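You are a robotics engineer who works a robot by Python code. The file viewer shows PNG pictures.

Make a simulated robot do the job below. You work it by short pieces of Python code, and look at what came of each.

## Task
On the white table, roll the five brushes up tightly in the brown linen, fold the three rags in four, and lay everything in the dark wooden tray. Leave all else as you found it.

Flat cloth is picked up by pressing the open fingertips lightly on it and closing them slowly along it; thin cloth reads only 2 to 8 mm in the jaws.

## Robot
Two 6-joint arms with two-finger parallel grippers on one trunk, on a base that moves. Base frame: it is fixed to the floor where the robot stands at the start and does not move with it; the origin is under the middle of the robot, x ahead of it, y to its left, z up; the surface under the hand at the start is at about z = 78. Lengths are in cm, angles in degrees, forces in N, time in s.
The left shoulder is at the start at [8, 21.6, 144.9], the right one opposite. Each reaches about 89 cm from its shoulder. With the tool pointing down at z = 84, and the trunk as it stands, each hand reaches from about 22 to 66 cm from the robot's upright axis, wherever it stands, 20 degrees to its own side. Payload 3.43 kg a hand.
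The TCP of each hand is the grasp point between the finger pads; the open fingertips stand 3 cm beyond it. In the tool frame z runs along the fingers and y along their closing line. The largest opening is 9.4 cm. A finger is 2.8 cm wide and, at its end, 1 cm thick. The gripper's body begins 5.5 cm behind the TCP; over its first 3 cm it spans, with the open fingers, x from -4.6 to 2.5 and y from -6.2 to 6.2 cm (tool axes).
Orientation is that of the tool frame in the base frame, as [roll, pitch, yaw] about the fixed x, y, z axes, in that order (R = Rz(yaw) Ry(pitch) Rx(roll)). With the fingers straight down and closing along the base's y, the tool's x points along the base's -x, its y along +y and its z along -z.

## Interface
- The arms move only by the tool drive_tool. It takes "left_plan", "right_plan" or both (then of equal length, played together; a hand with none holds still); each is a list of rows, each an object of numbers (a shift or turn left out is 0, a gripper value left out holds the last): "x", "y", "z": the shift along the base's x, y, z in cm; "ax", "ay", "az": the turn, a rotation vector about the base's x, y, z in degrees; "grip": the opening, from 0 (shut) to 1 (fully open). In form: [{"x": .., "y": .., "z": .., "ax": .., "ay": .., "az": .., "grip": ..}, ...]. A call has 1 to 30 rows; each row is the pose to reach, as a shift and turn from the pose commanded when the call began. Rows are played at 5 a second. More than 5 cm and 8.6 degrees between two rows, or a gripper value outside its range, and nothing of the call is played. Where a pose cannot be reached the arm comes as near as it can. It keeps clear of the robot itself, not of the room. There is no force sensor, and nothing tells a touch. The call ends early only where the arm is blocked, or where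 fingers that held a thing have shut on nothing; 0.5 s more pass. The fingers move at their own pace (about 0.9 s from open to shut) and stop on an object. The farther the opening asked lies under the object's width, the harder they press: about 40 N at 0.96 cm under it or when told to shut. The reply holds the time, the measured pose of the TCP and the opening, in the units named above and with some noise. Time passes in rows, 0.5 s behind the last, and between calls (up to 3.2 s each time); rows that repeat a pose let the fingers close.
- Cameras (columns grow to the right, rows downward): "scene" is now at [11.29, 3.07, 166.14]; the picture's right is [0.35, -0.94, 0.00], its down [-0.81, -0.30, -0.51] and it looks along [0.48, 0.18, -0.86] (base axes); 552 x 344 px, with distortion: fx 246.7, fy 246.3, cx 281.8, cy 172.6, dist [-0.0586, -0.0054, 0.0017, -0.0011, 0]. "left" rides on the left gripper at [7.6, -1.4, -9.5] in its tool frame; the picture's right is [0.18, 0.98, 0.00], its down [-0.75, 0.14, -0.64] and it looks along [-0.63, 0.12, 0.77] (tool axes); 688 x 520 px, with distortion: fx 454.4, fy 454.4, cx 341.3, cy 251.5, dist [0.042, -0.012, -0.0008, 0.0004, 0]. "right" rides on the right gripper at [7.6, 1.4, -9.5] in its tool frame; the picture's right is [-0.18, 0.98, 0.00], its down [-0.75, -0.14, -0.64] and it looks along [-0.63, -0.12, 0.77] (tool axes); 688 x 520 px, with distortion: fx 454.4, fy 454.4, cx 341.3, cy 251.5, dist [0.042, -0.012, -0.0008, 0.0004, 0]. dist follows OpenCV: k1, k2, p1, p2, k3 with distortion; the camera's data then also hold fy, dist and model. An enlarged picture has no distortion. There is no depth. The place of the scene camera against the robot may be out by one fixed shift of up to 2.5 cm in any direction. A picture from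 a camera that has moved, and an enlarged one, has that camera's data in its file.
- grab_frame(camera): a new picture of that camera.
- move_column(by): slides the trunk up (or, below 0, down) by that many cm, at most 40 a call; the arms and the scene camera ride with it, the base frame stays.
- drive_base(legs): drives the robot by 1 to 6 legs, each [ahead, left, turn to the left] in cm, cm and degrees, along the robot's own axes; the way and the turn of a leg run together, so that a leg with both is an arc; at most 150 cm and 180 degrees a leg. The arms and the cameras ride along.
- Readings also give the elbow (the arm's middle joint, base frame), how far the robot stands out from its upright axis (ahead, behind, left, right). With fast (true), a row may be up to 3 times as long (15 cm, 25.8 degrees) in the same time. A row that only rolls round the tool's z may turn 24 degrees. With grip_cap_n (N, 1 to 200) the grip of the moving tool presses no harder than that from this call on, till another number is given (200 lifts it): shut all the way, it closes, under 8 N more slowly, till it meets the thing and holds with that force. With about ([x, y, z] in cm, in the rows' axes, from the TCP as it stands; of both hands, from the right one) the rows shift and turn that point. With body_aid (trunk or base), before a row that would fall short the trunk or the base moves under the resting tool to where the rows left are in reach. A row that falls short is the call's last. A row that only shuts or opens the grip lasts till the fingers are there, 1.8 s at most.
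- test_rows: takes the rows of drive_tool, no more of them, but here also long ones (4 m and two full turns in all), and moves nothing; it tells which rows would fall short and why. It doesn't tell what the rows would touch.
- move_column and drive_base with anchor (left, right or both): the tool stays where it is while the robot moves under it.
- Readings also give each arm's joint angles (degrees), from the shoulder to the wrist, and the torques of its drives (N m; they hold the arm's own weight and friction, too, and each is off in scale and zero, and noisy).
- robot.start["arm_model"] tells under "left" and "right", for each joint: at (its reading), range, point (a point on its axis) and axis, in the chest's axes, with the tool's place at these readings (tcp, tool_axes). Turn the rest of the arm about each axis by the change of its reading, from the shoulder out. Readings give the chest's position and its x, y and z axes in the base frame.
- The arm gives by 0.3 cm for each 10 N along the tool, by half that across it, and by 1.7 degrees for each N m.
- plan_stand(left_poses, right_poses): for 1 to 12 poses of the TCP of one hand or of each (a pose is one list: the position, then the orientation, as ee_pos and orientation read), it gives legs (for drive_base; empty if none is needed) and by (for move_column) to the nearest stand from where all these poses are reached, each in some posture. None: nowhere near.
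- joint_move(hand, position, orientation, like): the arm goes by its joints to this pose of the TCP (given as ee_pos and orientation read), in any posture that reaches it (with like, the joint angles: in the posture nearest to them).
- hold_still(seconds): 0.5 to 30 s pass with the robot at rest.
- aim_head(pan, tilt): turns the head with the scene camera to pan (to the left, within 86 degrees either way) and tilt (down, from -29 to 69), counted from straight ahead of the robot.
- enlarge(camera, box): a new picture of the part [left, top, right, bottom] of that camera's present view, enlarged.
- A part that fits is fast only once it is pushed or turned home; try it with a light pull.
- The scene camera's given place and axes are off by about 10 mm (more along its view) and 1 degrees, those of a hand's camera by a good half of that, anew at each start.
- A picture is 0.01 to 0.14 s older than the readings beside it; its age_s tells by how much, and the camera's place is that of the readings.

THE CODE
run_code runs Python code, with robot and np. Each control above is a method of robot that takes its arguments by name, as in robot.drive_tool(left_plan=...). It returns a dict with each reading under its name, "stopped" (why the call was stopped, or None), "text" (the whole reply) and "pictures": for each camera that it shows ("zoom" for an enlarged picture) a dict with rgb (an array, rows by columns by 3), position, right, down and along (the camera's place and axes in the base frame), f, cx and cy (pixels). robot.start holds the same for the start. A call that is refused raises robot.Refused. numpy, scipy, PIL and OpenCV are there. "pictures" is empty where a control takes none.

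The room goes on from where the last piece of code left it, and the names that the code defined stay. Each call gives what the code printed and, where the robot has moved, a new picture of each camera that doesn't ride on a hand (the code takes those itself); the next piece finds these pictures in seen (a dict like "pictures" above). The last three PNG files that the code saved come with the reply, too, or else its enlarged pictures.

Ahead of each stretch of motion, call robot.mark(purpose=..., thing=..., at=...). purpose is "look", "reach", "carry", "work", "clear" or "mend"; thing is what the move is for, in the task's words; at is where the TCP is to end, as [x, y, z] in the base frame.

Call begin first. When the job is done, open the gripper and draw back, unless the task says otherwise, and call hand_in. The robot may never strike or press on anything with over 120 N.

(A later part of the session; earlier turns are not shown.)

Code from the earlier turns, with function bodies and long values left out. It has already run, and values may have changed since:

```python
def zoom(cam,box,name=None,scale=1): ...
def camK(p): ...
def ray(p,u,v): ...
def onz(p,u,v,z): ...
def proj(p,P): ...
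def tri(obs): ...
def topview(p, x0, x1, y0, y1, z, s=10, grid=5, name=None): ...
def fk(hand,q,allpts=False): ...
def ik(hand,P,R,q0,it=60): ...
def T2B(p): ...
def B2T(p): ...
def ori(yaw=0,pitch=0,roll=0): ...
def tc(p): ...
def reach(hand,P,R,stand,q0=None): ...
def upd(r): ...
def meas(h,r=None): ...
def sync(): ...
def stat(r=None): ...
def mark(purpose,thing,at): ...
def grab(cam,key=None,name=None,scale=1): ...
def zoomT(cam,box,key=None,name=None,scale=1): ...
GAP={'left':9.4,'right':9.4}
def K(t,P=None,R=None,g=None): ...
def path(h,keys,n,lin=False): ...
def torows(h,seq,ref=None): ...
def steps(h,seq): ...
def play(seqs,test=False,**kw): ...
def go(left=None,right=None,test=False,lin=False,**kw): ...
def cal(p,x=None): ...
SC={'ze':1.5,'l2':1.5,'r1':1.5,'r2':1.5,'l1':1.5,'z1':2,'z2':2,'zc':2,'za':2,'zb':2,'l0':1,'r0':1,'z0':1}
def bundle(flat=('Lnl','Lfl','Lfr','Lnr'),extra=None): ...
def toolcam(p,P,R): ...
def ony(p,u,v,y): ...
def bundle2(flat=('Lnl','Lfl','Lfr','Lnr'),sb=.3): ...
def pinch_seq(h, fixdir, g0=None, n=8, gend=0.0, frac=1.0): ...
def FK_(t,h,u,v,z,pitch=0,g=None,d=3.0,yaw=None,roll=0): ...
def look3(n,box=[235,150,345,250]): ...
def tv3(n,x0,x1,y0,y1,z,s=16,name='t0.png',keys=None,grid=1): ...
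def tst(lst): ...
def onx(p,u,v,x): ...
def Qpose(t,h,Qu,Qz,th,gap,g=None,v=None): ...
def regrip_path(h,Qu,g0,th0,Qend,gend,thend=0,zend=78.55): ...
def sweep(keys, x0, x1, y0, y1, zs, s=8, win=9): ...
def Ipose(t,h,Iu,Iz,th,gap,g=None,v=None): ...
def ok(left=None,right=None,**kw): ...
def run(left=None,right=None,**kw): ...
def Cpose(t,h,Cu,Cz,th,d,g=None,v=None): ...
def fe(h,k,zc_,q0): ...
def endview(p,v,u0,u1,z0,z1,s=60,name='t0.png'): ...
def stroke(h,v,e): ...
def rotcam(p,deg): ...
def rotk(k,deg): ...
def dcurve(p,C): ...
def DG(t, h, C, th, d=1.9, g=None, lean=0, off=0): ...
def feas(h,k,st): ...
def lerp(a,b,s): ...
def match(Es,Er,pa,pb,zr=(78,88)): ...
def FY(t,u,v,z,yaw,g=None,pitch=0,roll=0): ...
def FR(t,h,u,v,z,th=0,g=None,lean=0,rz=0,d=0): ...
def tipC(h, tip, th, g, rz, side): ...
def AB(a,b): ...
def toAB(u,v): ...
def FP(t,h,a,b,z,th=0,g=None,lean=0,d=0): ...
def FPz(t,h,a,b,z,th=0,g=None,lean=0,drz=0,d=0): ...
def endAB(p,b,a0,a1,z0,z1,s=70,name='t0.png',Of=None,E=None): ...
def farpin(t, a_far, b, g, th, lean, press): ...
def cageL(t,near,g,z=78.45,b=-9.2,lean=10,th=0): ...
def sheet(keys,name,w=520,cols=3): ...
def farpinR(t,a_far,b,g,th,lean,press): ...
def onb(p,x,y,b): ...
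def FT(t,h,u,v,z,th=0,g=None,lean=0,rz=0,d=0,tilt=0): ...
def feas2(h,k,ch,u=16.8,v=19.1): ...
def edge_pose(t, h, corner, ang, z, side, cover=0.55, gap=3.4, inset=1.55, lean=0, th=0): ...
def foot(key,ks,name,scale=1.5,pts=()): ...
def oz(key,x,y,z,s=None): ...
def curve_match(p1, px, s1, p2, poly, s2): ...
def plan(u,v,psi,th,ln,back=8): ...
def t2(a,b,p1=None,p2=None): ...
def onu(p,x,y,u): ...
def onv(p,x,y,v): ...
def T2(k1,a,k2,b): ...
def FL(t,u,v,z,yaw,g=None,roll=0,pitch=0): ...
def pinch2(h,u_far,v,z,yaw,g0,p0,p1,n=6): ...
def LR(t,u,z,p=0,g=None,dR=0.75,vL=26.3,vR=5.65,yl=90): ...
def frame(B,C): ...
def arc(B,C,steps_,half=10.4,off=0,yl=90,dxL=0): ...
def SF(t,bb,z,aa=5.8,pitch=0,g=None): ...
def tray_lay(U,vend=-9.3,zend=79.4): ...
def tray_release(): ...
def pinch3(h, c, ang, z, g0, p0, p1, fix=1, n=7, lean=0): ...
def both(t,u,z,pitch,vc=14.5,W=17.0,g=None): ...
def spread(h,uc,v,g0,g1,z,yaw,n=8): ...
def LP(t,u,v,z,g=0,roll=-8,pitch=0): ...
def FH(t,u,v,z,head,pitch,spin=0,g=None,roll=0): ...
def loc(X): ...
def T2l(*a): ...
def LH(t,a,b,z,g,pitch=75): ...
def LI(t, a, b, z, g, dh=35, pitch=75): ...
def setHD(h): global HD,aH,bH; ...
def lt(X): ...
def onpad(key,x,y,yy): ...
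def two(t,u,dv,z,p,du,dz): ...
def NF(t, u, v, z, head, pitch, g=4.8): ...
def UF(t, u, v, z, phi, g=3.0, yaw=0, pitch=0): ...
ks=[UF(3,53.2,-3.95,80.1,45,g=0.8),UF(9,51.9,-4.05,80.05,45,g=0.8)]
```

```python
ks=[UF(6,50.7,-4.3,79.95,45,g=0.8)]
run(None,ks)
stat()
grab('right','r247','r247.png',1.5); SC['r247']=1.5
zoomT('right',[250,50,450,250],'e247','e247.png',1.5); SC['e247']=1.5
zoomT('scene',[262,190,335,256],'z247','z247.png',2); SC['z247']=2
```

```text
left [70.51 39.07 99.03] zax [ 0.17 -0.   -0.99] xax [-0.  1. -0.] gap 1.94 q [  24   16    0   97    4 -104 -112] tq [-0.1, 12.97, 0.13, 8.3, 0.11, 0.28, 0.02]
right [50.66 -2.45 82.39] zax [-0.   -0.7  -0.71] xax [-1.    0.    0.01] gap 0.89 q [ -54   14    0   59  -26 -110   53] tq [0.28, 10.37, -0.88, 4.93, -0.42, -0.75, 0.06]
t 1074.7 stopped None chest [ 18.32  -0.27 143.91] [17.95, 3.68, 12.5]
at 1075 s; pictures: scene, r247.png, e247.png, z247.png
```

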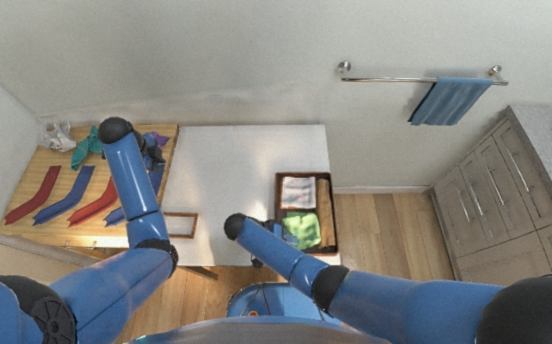

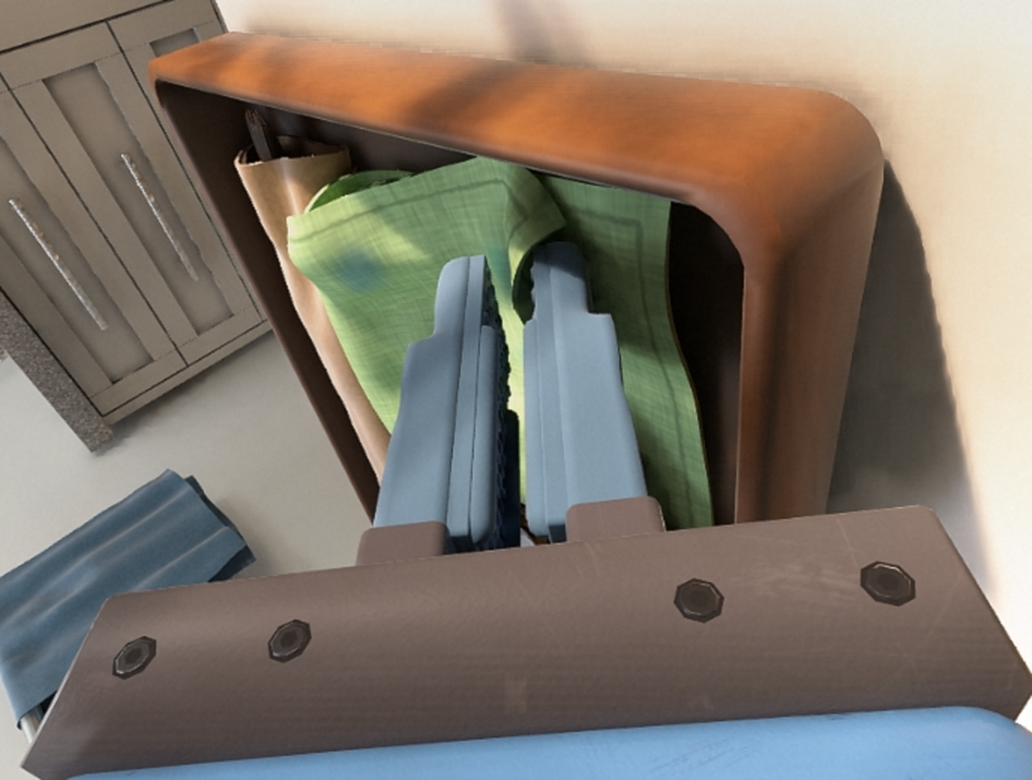

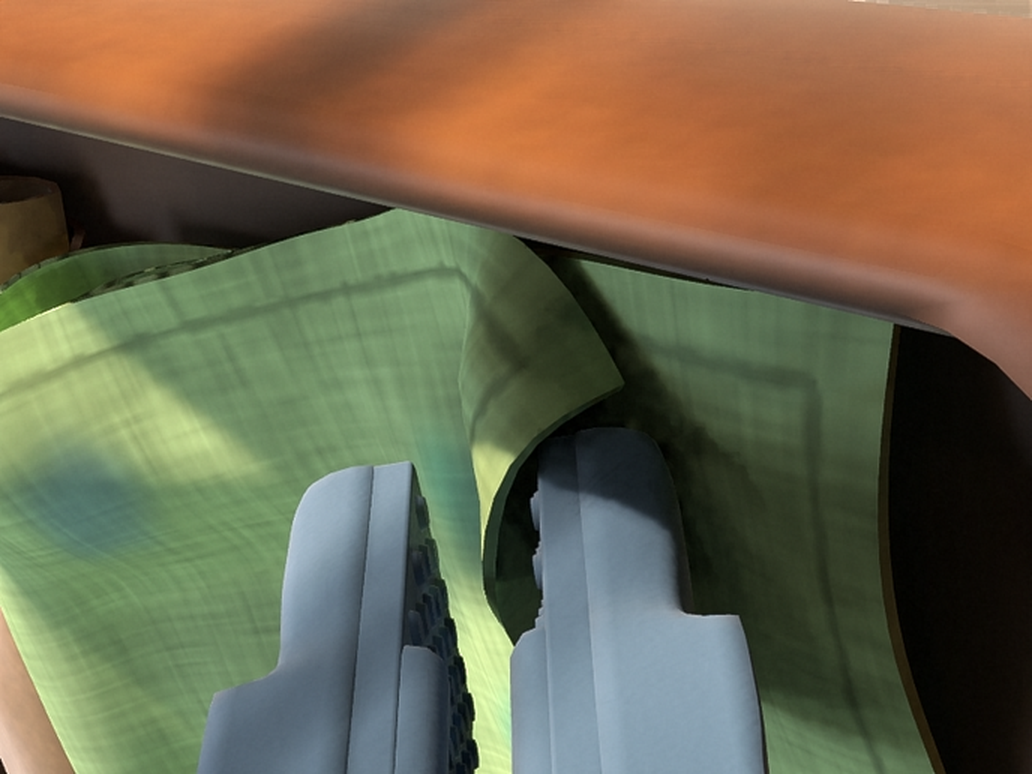

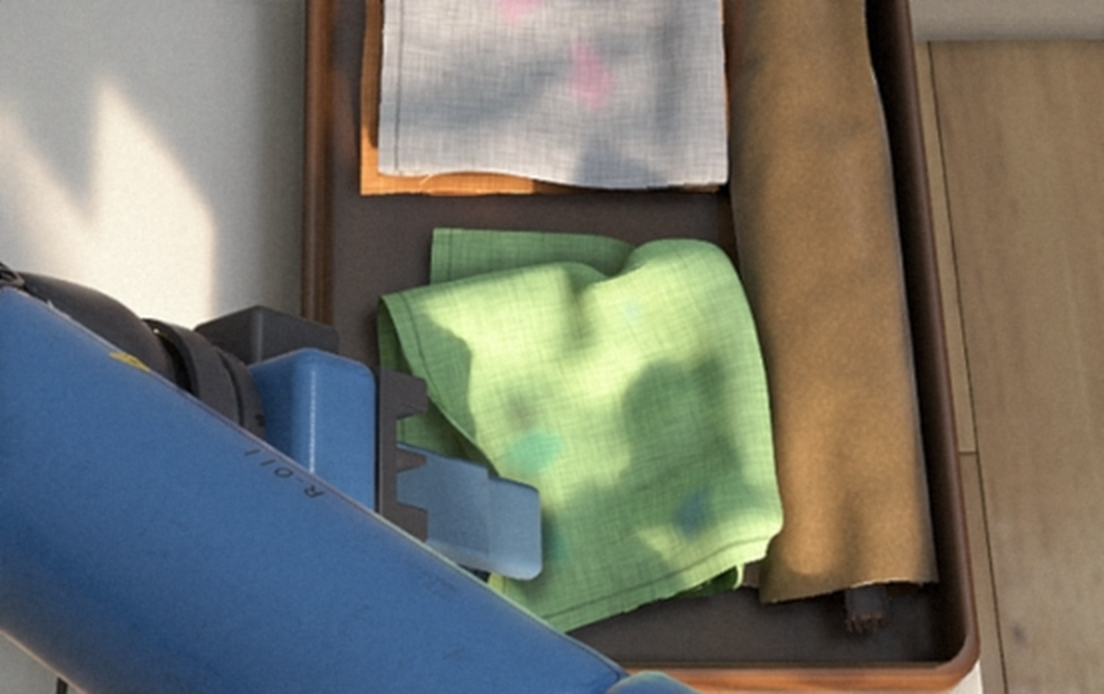

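```python
GAP['right']=0.85
ks=[UF(3,50.7,-4.3,79.95,45,g=0.0),UF(5,50.7,-4.3,79.95,45,g=0.0),UF(10,51.6,-3.4,80.5,45,g=0.0)]
run(None,ks)
stat()
grab('right','r248','r248.png',1.5); SC['r248']=1.5
zoomT('right',[250,50,450,250],'e248','e248.png',1.5); SC['e248']=1.5
zoomT('scene',[262,190,335,256],'z248','z248.png',2); SC['z248']=2
```

```text
left [70.52 39.06 99.02] zax [ 0.17 -0.   -0.99] xax [-0.  1. -0.] gap 1.94 q [  24   16    0   97    4 -104 -112] tq [-0.18, 12.67, 0.28, 8.23, 0.09, 0.28, 0.01]
right [51.57 -1.3  82.64] zax [-0.   -0.7  -0.71] xax [-1.    0.    0.01] gap 0.19 q [ -54   17    0   56  -26 -110   54] tq [0.0, 11.49, -0.85, 5.18, -0.45, -0.78, 0.06]
t 1077.0 stopped None chest [ 18.33  -0.27 143.91] [17.95, 3.68, 12.5]
at 1077 s; pictures: scene, r248.png, e248.png, z248.png
```

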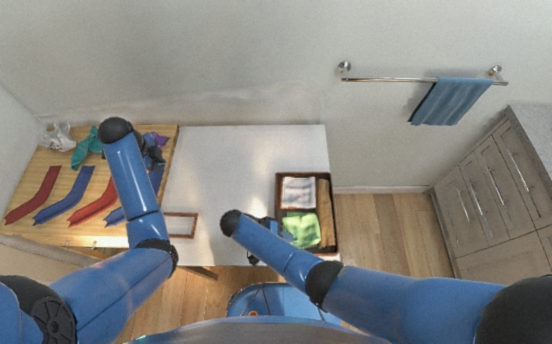

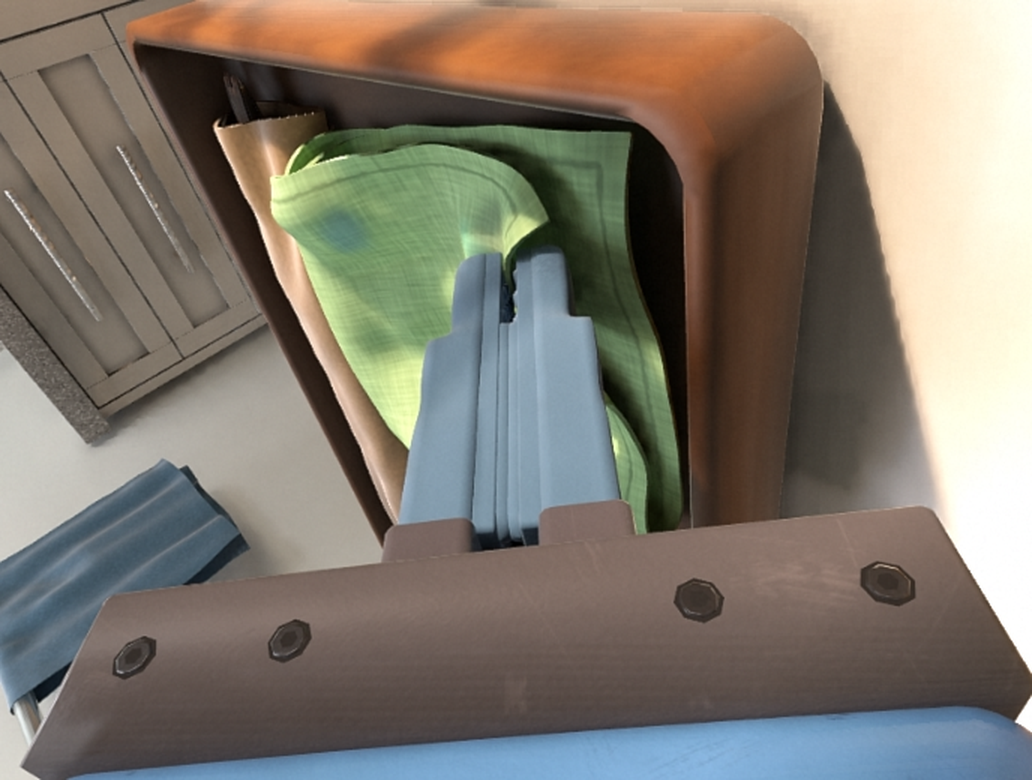

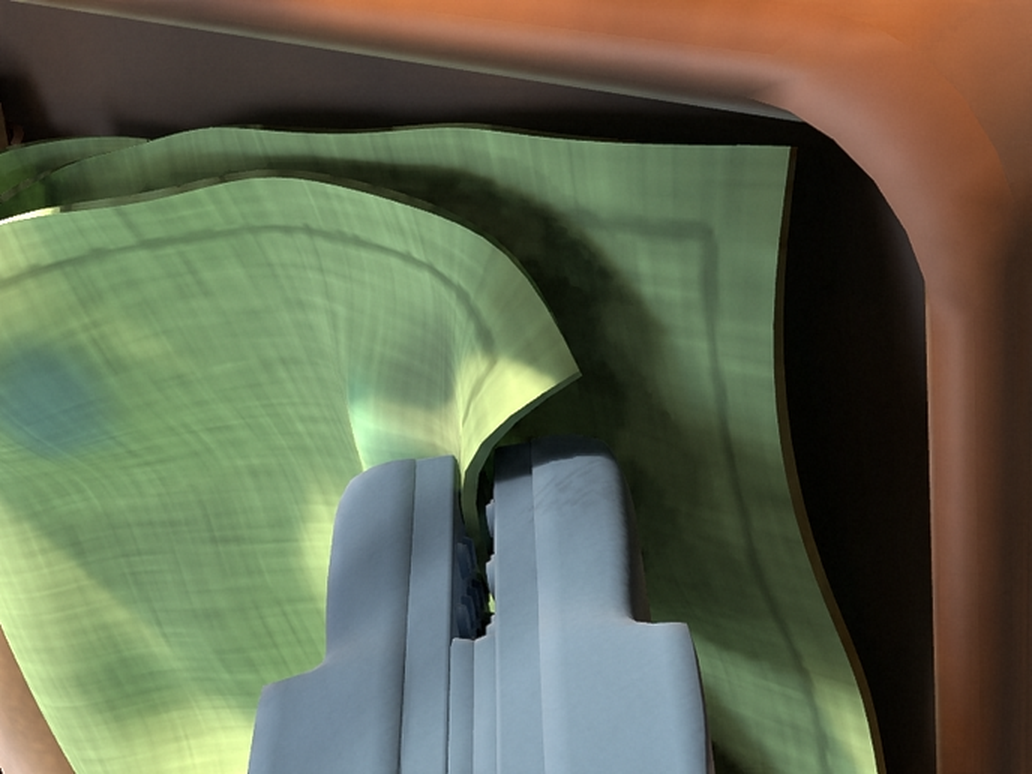

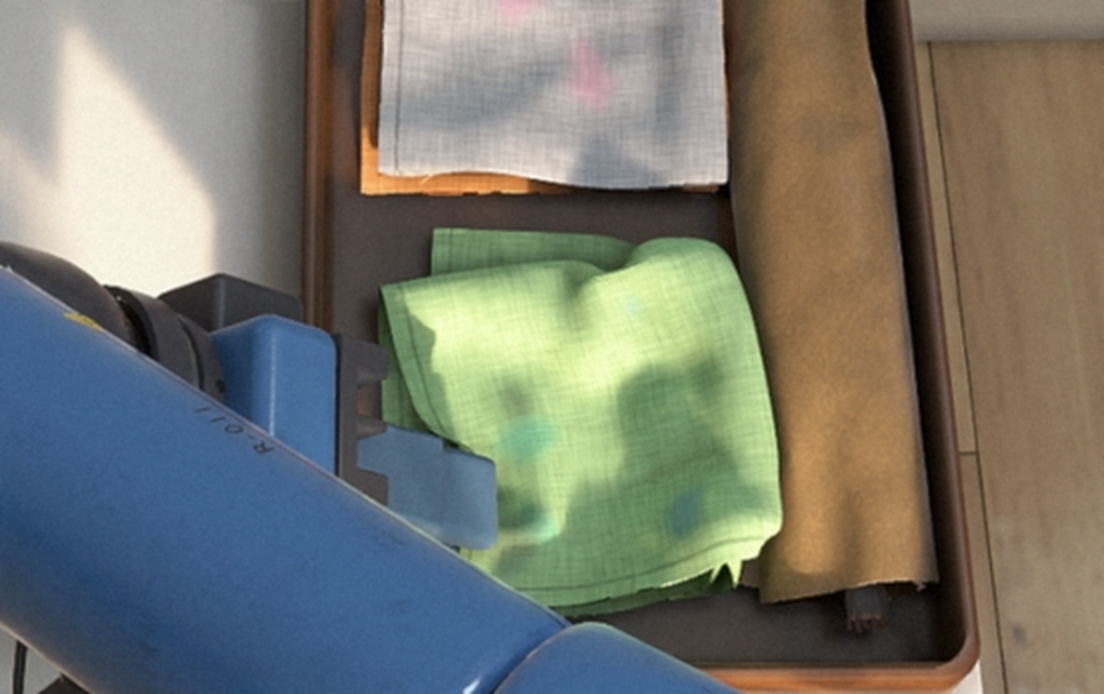

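```python
GAP['right']=0.19
ks=[UF(2,51.6,-3.3,80.2,45,g=0.1),UF(5,51.6,-3.2,80.1,45,g=2.0),UF(9,51.7,-2.1,80.2,42,g=2.2),UF(13,51.9,-0.5,81.9,38,g=2.2),UF(18,52.5,-0.8,84.5,20,g=2.2)]
run(None,ks)
stat()
grab('right','r249','r249.png',1.5); SC['r249']=1.5
zoomT('scene',[262,190,335,256],'z249','z249.png',2); SC['z249']=2
```

```text
left [70.5  39.05 99.04] zax [ 0.17 -0.   -0.99] xax [-0.  1. -0.] gap 1.94 q [  24   16    0   97    4 -104 -112] tq [-0.48, 12.81, 0.41, 8.36, 0.06, 0.27, -0.02]
right [52.45 -0.86 87.74] zax [-0.   -0.34 -0.94] xax [-1.   -0.    0.01] gap 2.05 q [ -47    4    0   91  -14 -109   44] tq [0.31, 8.95, -0.91, 5.71, -0.26, -0.3, 0.0]
t 1081.0 stopped None chest [ 18.3   -0.31 143.91] [17.95, 3.68, 12.5]
at 1081 s; pictures: scene, r249.png, z249.png
```

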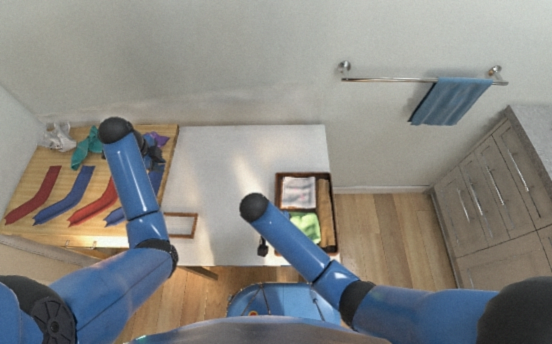

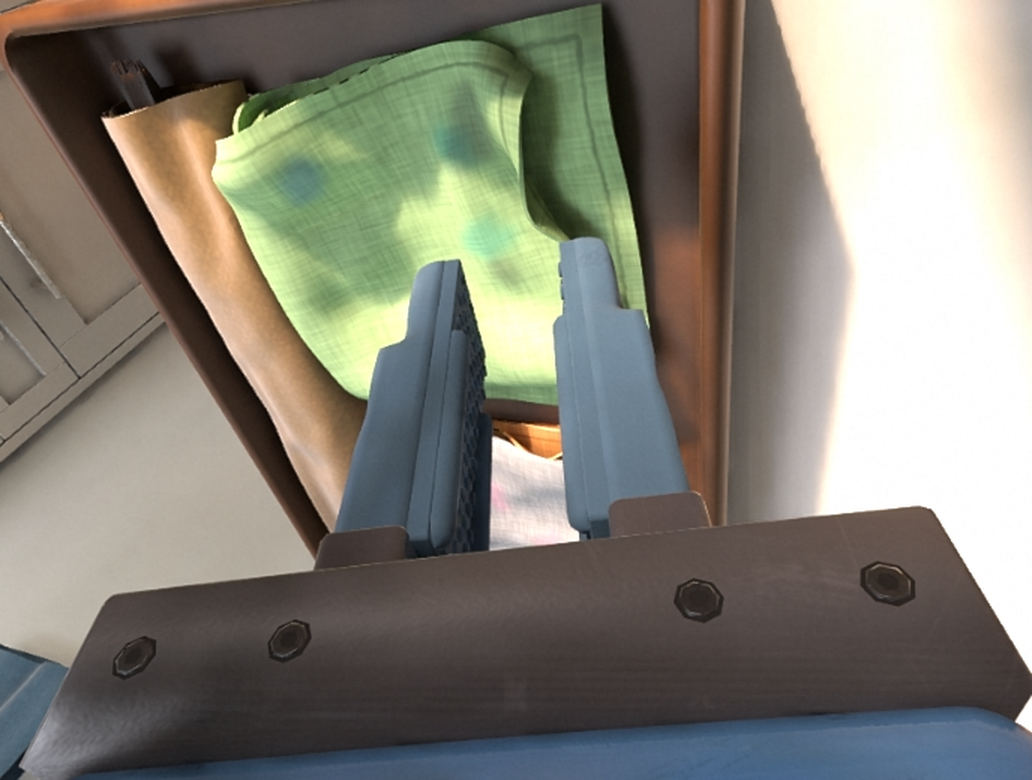

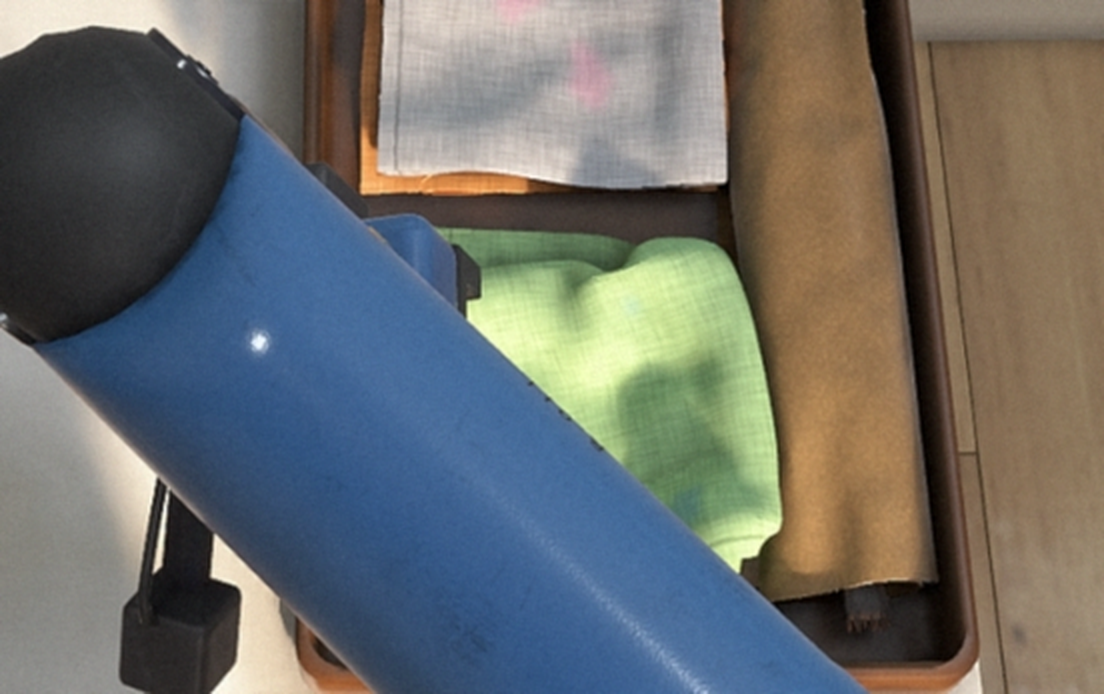

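```python
zoomT('right',[250,0,450,200],'e249','e249.png',1.5); SC['e249']=1.5
for nm,xy in [('tip',(531,71)),('hem',(522,150)),('hem2',(528,210)),('bend',(480,41)),('L2c',(602,4))]:
    print(nm,[oz('r249',*xy,z)[:2] for z in (79.2,80.2,81.2)])
```

```text
tip [array([49.2 , -3.04]), array([48.89, -2.66]), array([48.59, -2.27])]
hem [array([51.3 , -3.66]), array([50.87, -3.24]), array([50.45, -2.82])]
hem2 [array([53.17, -3.8 ]), array([52.64, -3.37]), array([52.11, -2.94])]
bend [array([48.37, -4.32]), array([48.11, -3.86]), array([47.85, -3.4 ])]
L2c [array([47.84, -1.02]), array([47.61, -0.75]), array([47.38, -0.48])]
at 1081 s; pictures: e249.png
```

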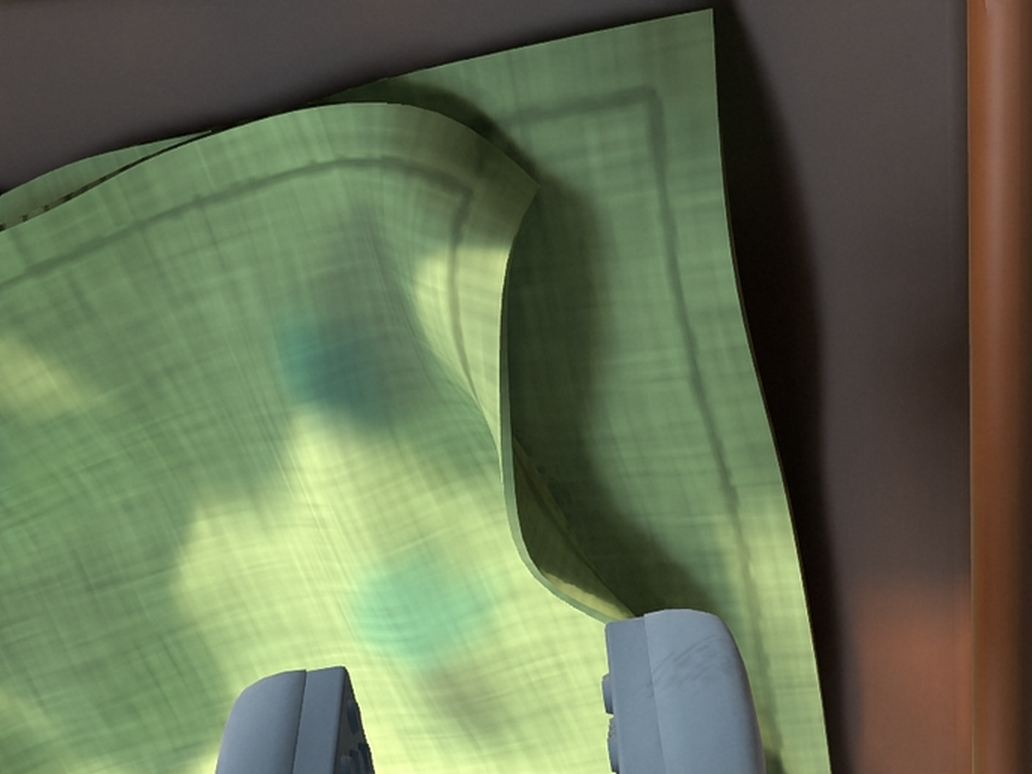

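```python
ks=[FY(12,51.3,-5.8,83.2,-90,g=1.3),FY(17,51.3,-5.8,80.1,-90,g=1.3),FY(21,51.3,-4.3,79.8,-90,g=1.3),FY(25,51.3,-3.1,79.3,-90,g=1.3),FY(28,51.3,-2.9,78.75,-90,g=1.3),FY(30,51.3,-2.9,78.75,-90,g=1.3)]
mark('mend','green rag',ks[-1]['P'])
run(None,ks)
stat()
grab('right','r250','r250.png',1.5); SC['r250']=1.5
zoomT('scene',[262,190,335,256],'z250','z250.png',2); SC['z250']=2
```

```text
left [70.48 39.05 99.03] zax [ 0.17 -0.   -0.99] xax [-0.  1. -0.] gap 1.94 q [  24   16    0   97    4 -104 -112] tq [-0.5, 12.76, 0.17, 8.73, 0.08, 0.22, -0.01]
right [51.34 -2.91 81.96] zax [-0. -0. -1.] xax [-0.  1.  0.] gap 1.24 q [-37  -6   0  94   0 -88 127] tq [0.17, 4.93, -0.87, 5.15, 0.23, 0.19, 0.03]
t 1087.1 stopped None chest [ 18.28  -0.29 143.91] [17.95, 3.68, 12.5]
at 1087 s; pictures: scene, r250.png, z250.png
```

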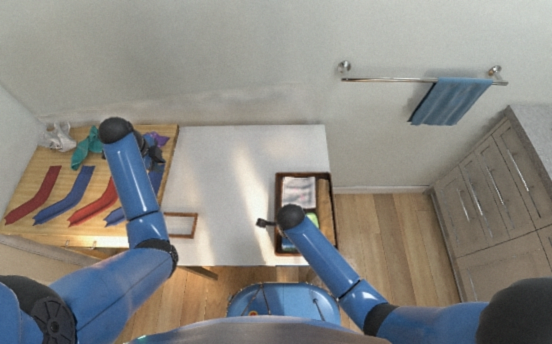

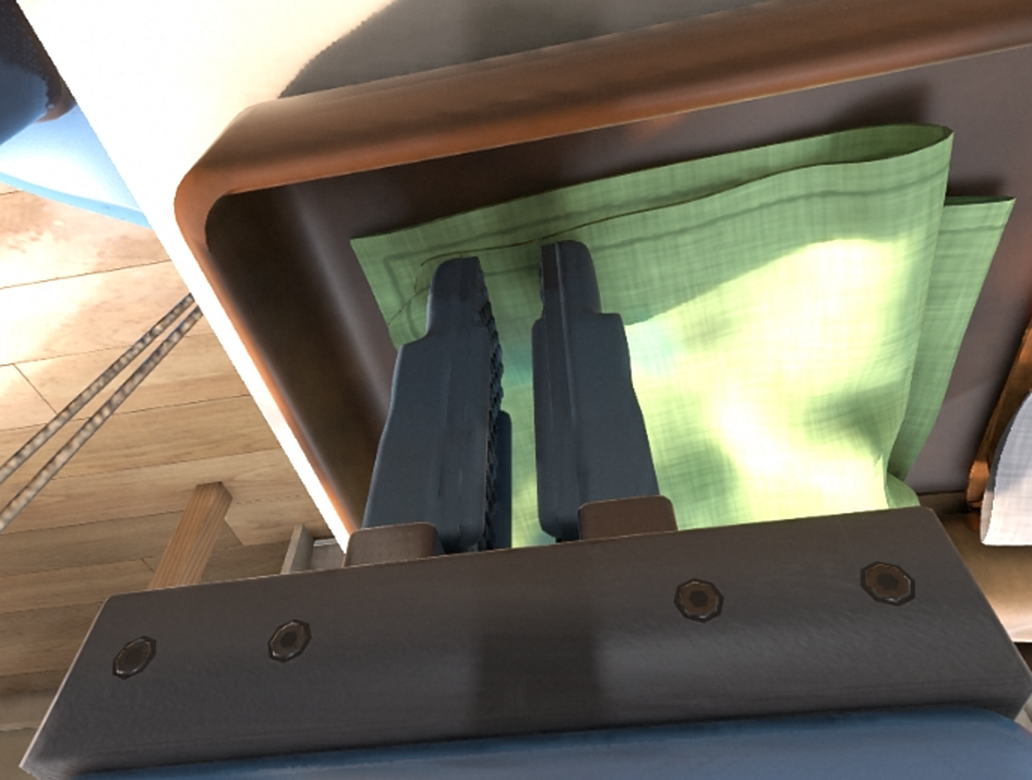

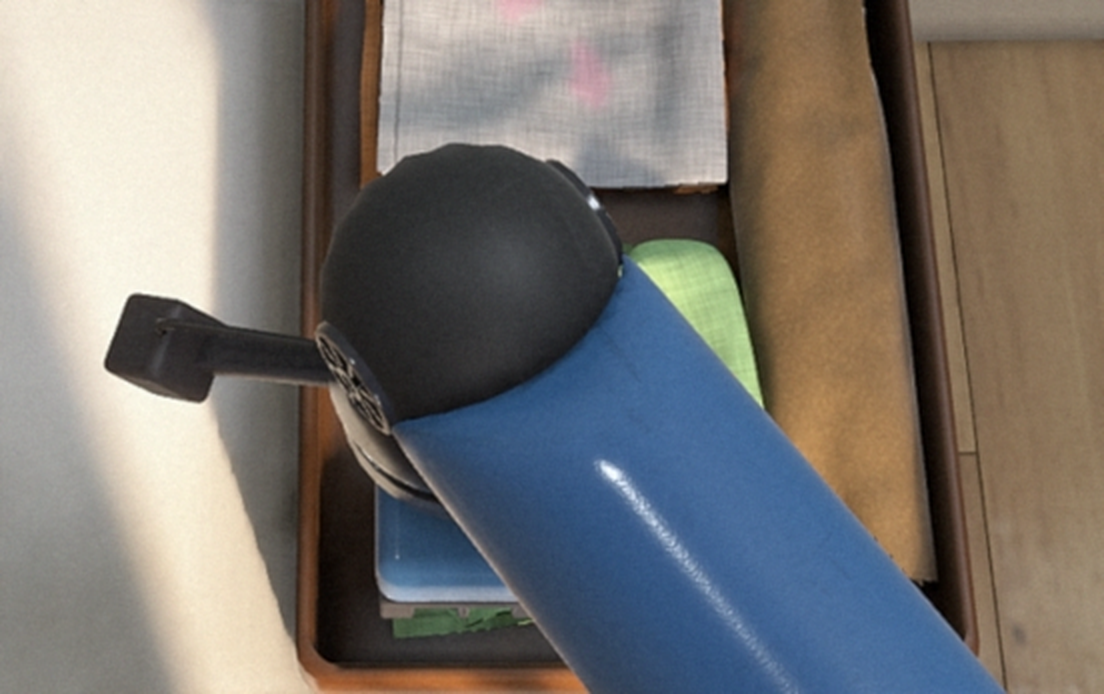

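```python
ks=[FY(4,51.3,-2.9,82.0,-90,g=1.6),FY(10,54.3,-6.5,85.0,-90,g=7.2)]
mark('work','green rag',FY(0,55,-10.6,79.0,-90)['P'])
run(None,ks)
stat()
grab('right','r251','r251.png',1.5); SC['r251']=1.5
zoomT('right',[150,0,390,200],'e251','e251.png',1.5); SC['e251']=1.5
```

```text
left [70.52 39.06 99.02] zax [ 0.17 -0.   -0.99] xax [-0.  1. -0.] gap 1.94 q [  24   16    0   97    4 -104 -112] tq [-0.59, 12.96, 0.14, 8.08, 0.06, 0.23, -0.03]
right [54.33 -6.51 88.02] zax [-0. -0. -1.] xax [-0.  1. -0.] gap 7.24 q [-29  -6   0 104   0 -99 119] tq [0.66, 5.28, -0.82, 6.34, -0.06, -0.08, 0.0]
t 1089.5 stopped None chest [ 18.33  -0.26 143.91] [17.95, 3.68, 12.5]
at 1089 s; pictures: scene, r251.png, e251.png
```

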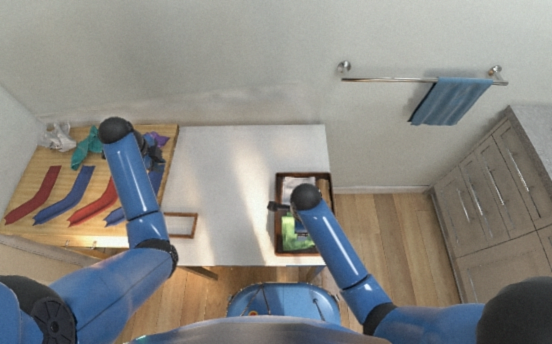

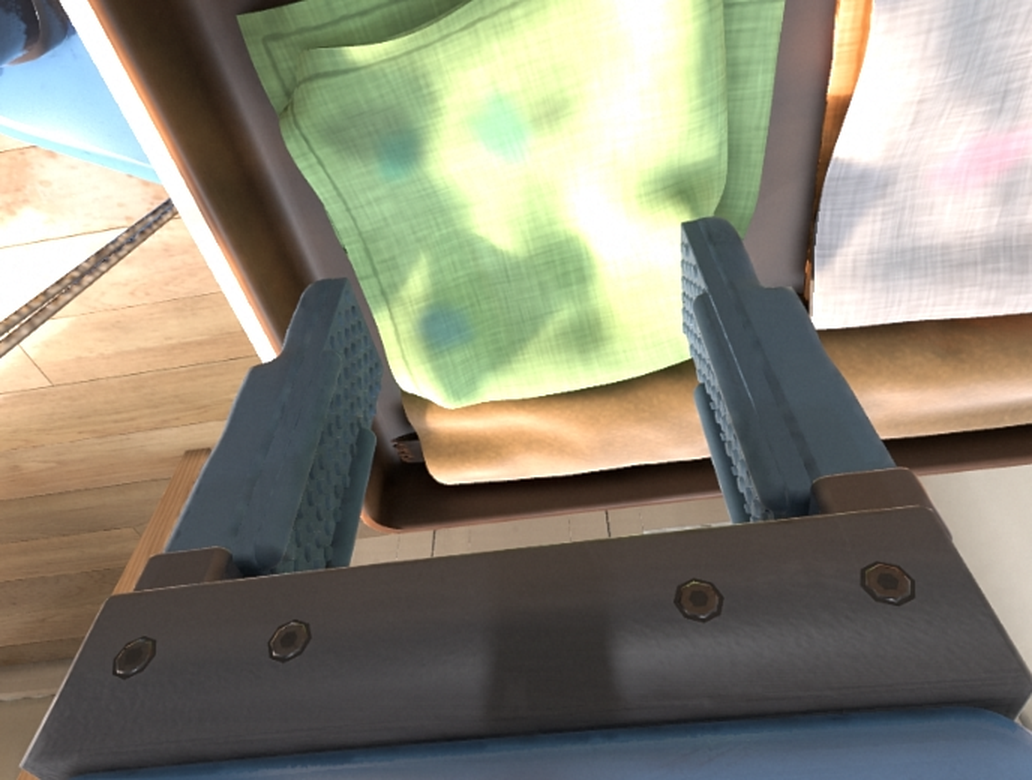

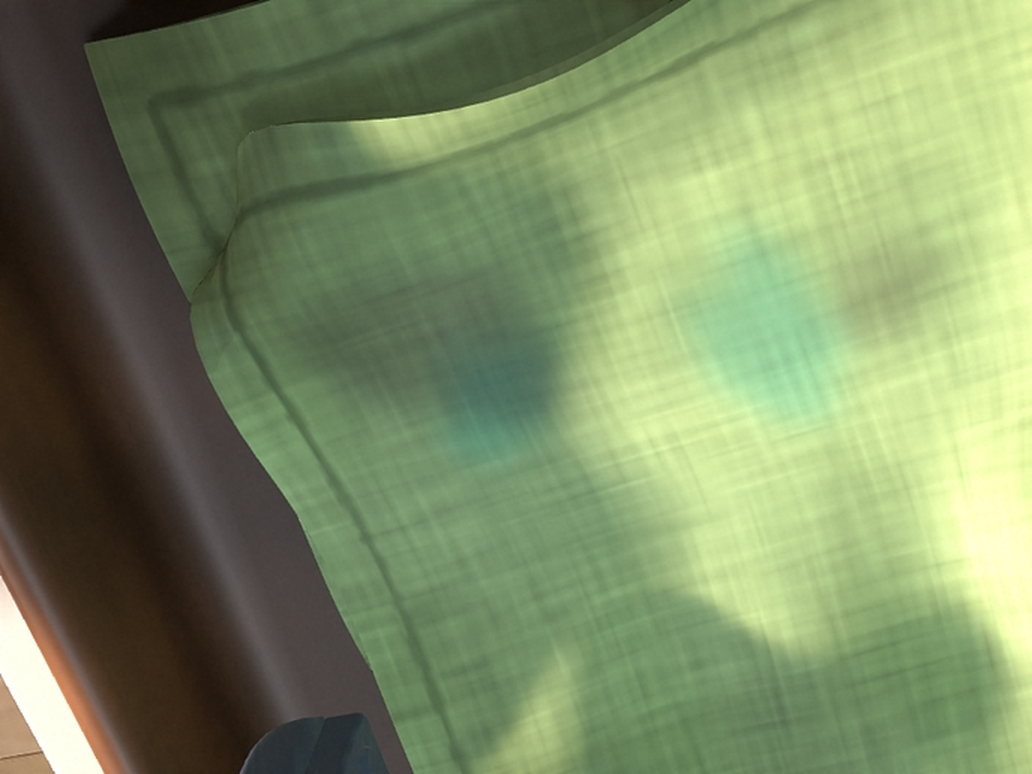

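```python
ks=[FY(5,54.6,-9.7,81.6,-90,g=7.2),FY(10,54.9,-10.5,79.5,-90,g=7.2),FY(12,54.9,-10.5,78.9,-90,g=7.2),FY(14,54.9,-10.5,78.9,-90,g=7.2)]
run(None,ks)
stat()
grab('right','r252','r252.png',1.5); SC['r252']=1.5
zoomT('scene',[262,160,345,256],'z252','z252.png',2); SC['z252']=2
```

```text
left [70.48 39.07 99.03] zax [ 0.17 -0.   -0.99] xax [-0.  1. -0.] gap 1.94 q [  24   16    0   97    4 -104 -112] tq [-0.52, 12.96, 0.1, 8.54, 0.1, 0.25, 0.05]
right [ 54.96 -10.47  82.07] zax [-0. -0. -1.] xax [-0.  1. -0.] gap 7.24 q [-22  -7   0  95   0 -88 112] tq [0.42, 4.47, -0.85, 4.72, 0.04, -0.01, 0.04]
t 1092.3 stopped None chest [ 18.28  -0.26 143.92] [17.95, 3.68, 12.5]
at 1092 s; pictures: scene, r252.png, z252.png
```

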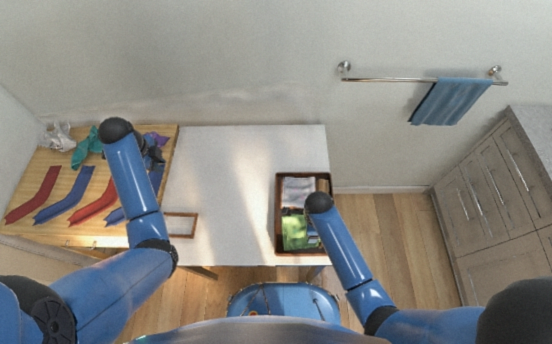

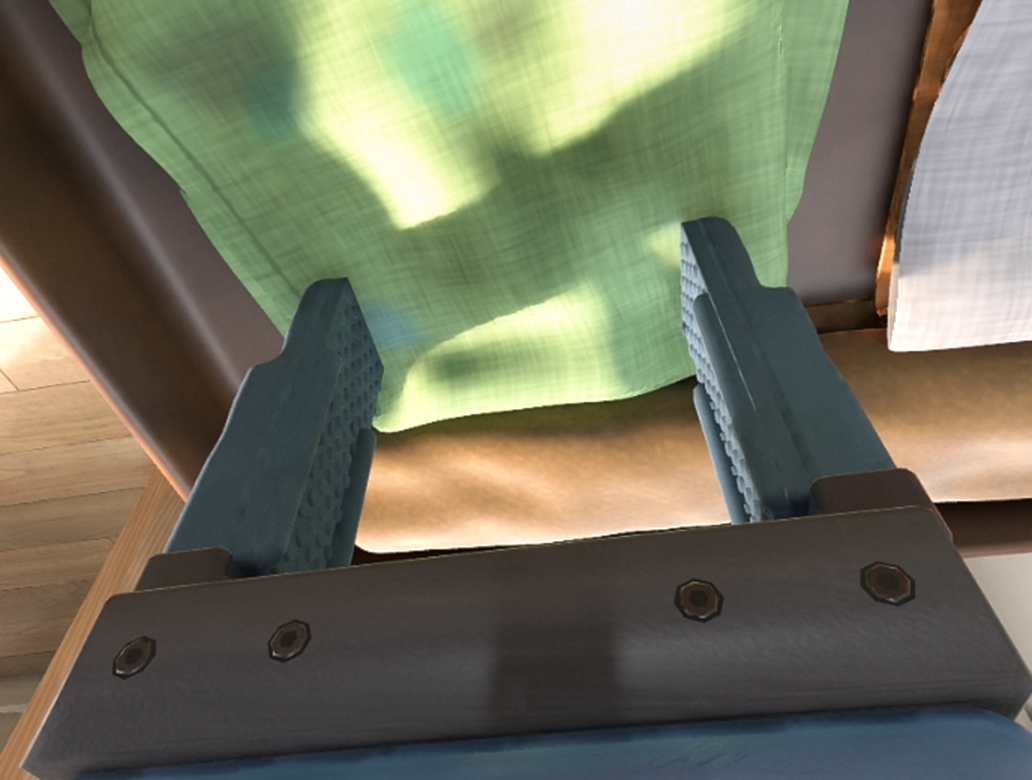

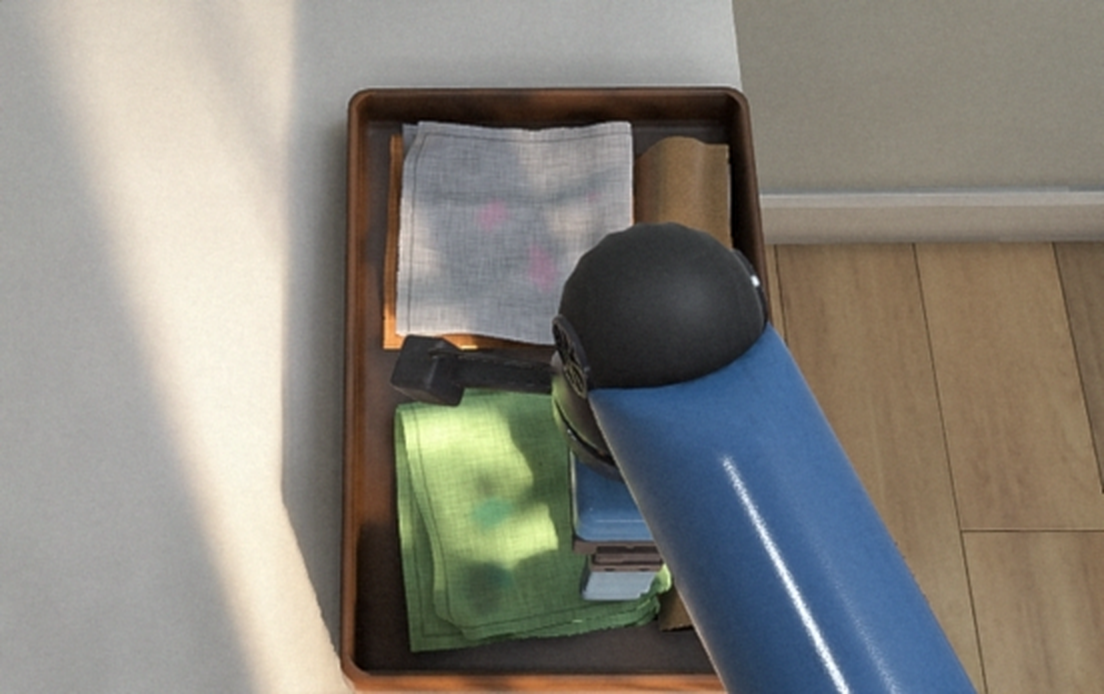

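```python
ks=[FY(4,54.9,-10.5,83.0,-90,g=7.2),FY(17,50.0,-16.0,87.0,0,g=9.4,pitch=14)]
mark('clear','green rag',ks[-1]['P'])
run(None,ks)
stat()
grab('right','r253','r253.png',1.5); SC['r253']=1.5
zoomT('scene',[262,160,345,256],'z253','z253.png',2); SC['z253']=2
```

```text
left [70.49 39.06 99.03] zax [ 0.17 -0.   -0.99] xax [-0.  1. -0.] gap 1.94 q [  24   16    0   97    4 -104 -112] tq [-0.46, 12.78, 0.35, 8.54, 0.11, 0.32, 0.01]
right [ 49.25 -16.02  89.93] zax [ 0.24  0.   -0.97] xax [-0.97  0.   -0.24] gap 9.4 q [-18 -27   0 123  -4 -83  18] tq [0.07, -0.96, -0.81, 6.7, -0.17, 0.13, 0.06]
t 1096.2 stopped None chest [ 18.3   -0.28 143.91] [17.95, 3.68, 12.5]
at 1096 s; pictures: scene, r253.png, z253.png
```

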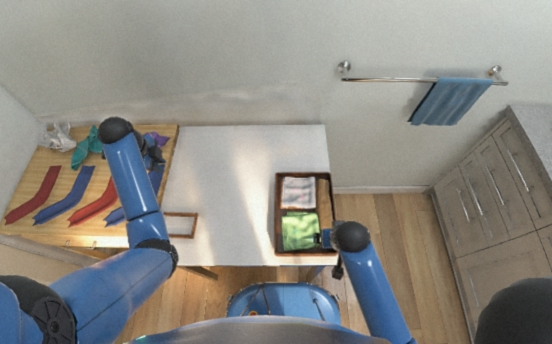

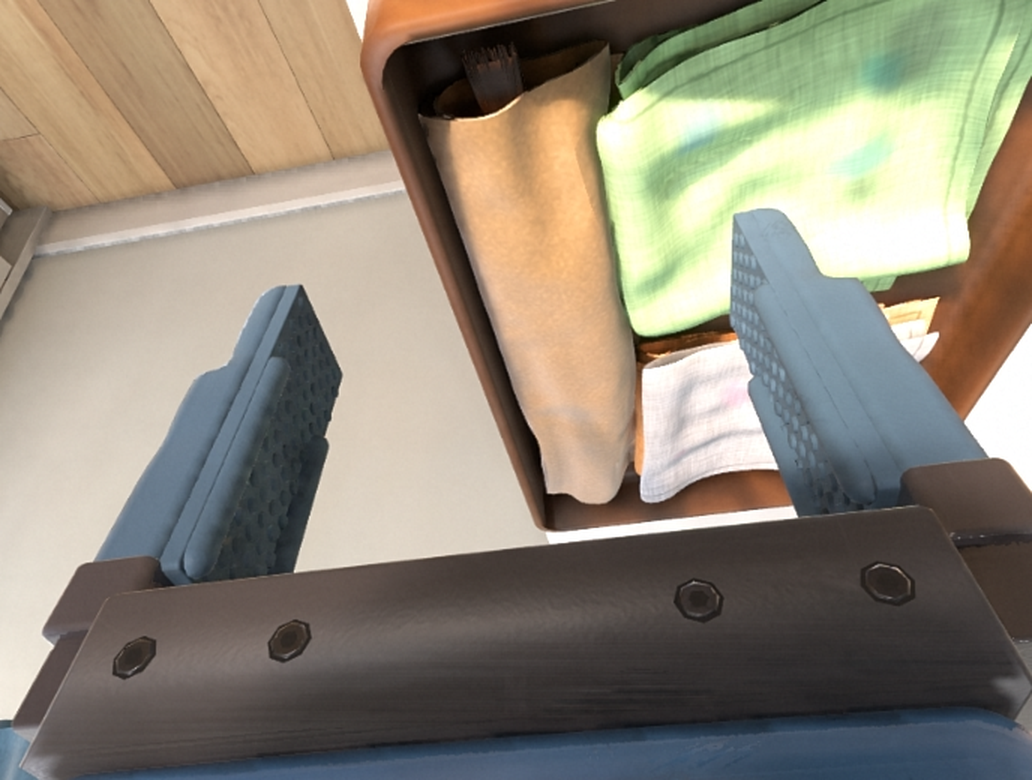

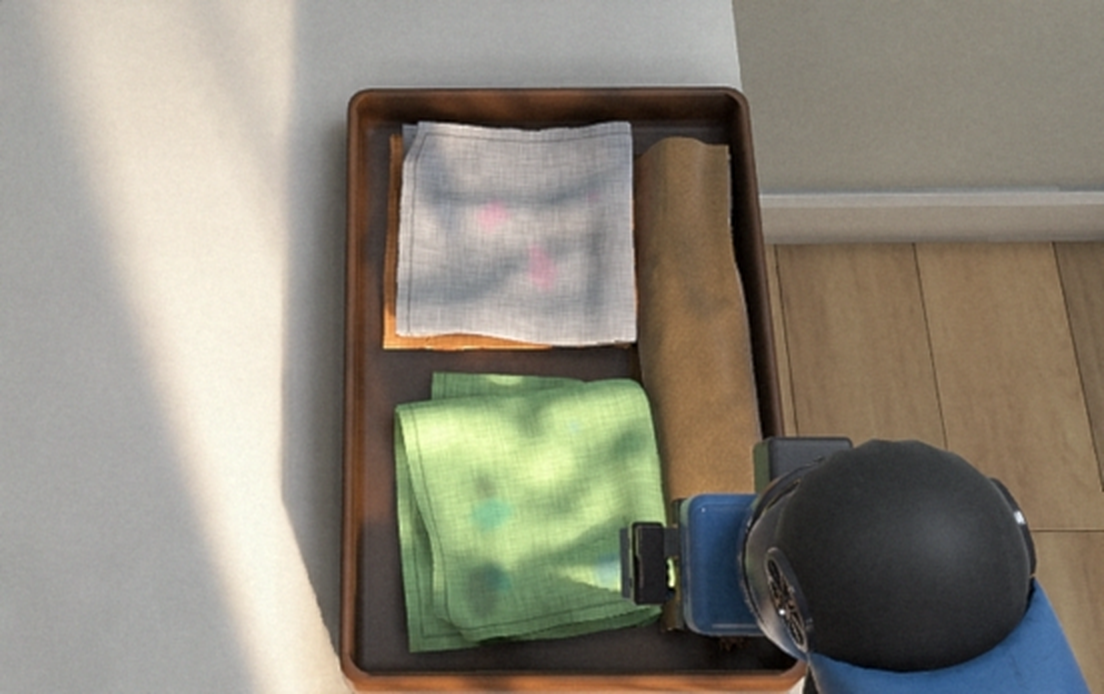

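```python
zoomT('right',[260,0,440,135],'e253','e253.png',1.5); SC['e253']=1.5
zoomT('scene',[278,205,322,254],'g253','g253.png',2); SC['g253']=2
for nm,xy,z in [('L2c',(410,650),79.1),('tuck',(447,625),79.5),('topFL',(397,405),79.6),('botFL',(433,372),79.0),('foldFar',(645,383),80)]: print(nm,oz('z253',*xy,z))
print('rollR',oz('r253',420,115,80),'rollL',oz('r253',609,42,78.8),'head',oz('r253',490,48,79.3))
print('green fold far',T2('r253',(640,335),'z253',(645,383)),'grey fold far',T2('r253',(645,500),'z253',(631,122)),'grey fold near',T2('r253',(643,367),'z253',(636,340)),'grey tip',T2('r253',(938,335),'z253',(419,121)))
```

```text
L2c [47.89 -0.95 79.1 ]
tuck [48.95 -2.69 79.5 ]
topFL [59.68 -0.35 79.6 ]
botFL [61.62 -2.17 79.  ]
foldFar [ 60.66 -12.73  80.  ]
rollR [ 49.3  -18.42  80.  ] rollL [ 48.96 -12.87  78.8 ] head [ 48.18 -16.14  79.3 ]
green fold far (array([ 60.52, -12.58,  80.26]), [0.12, 0.12]) grey fold far (array([ 74.96, -12.73,  80.78]), [0.14, 0.14]) grey fold near (array([ 62.88, -12.39,  80.13]), [0.02, 0.02]) grey tip (array([74.07,  1.36, 76.19]), [4.23, 4.23])
at 1096 s; pictures: e253.png, g253.png
```

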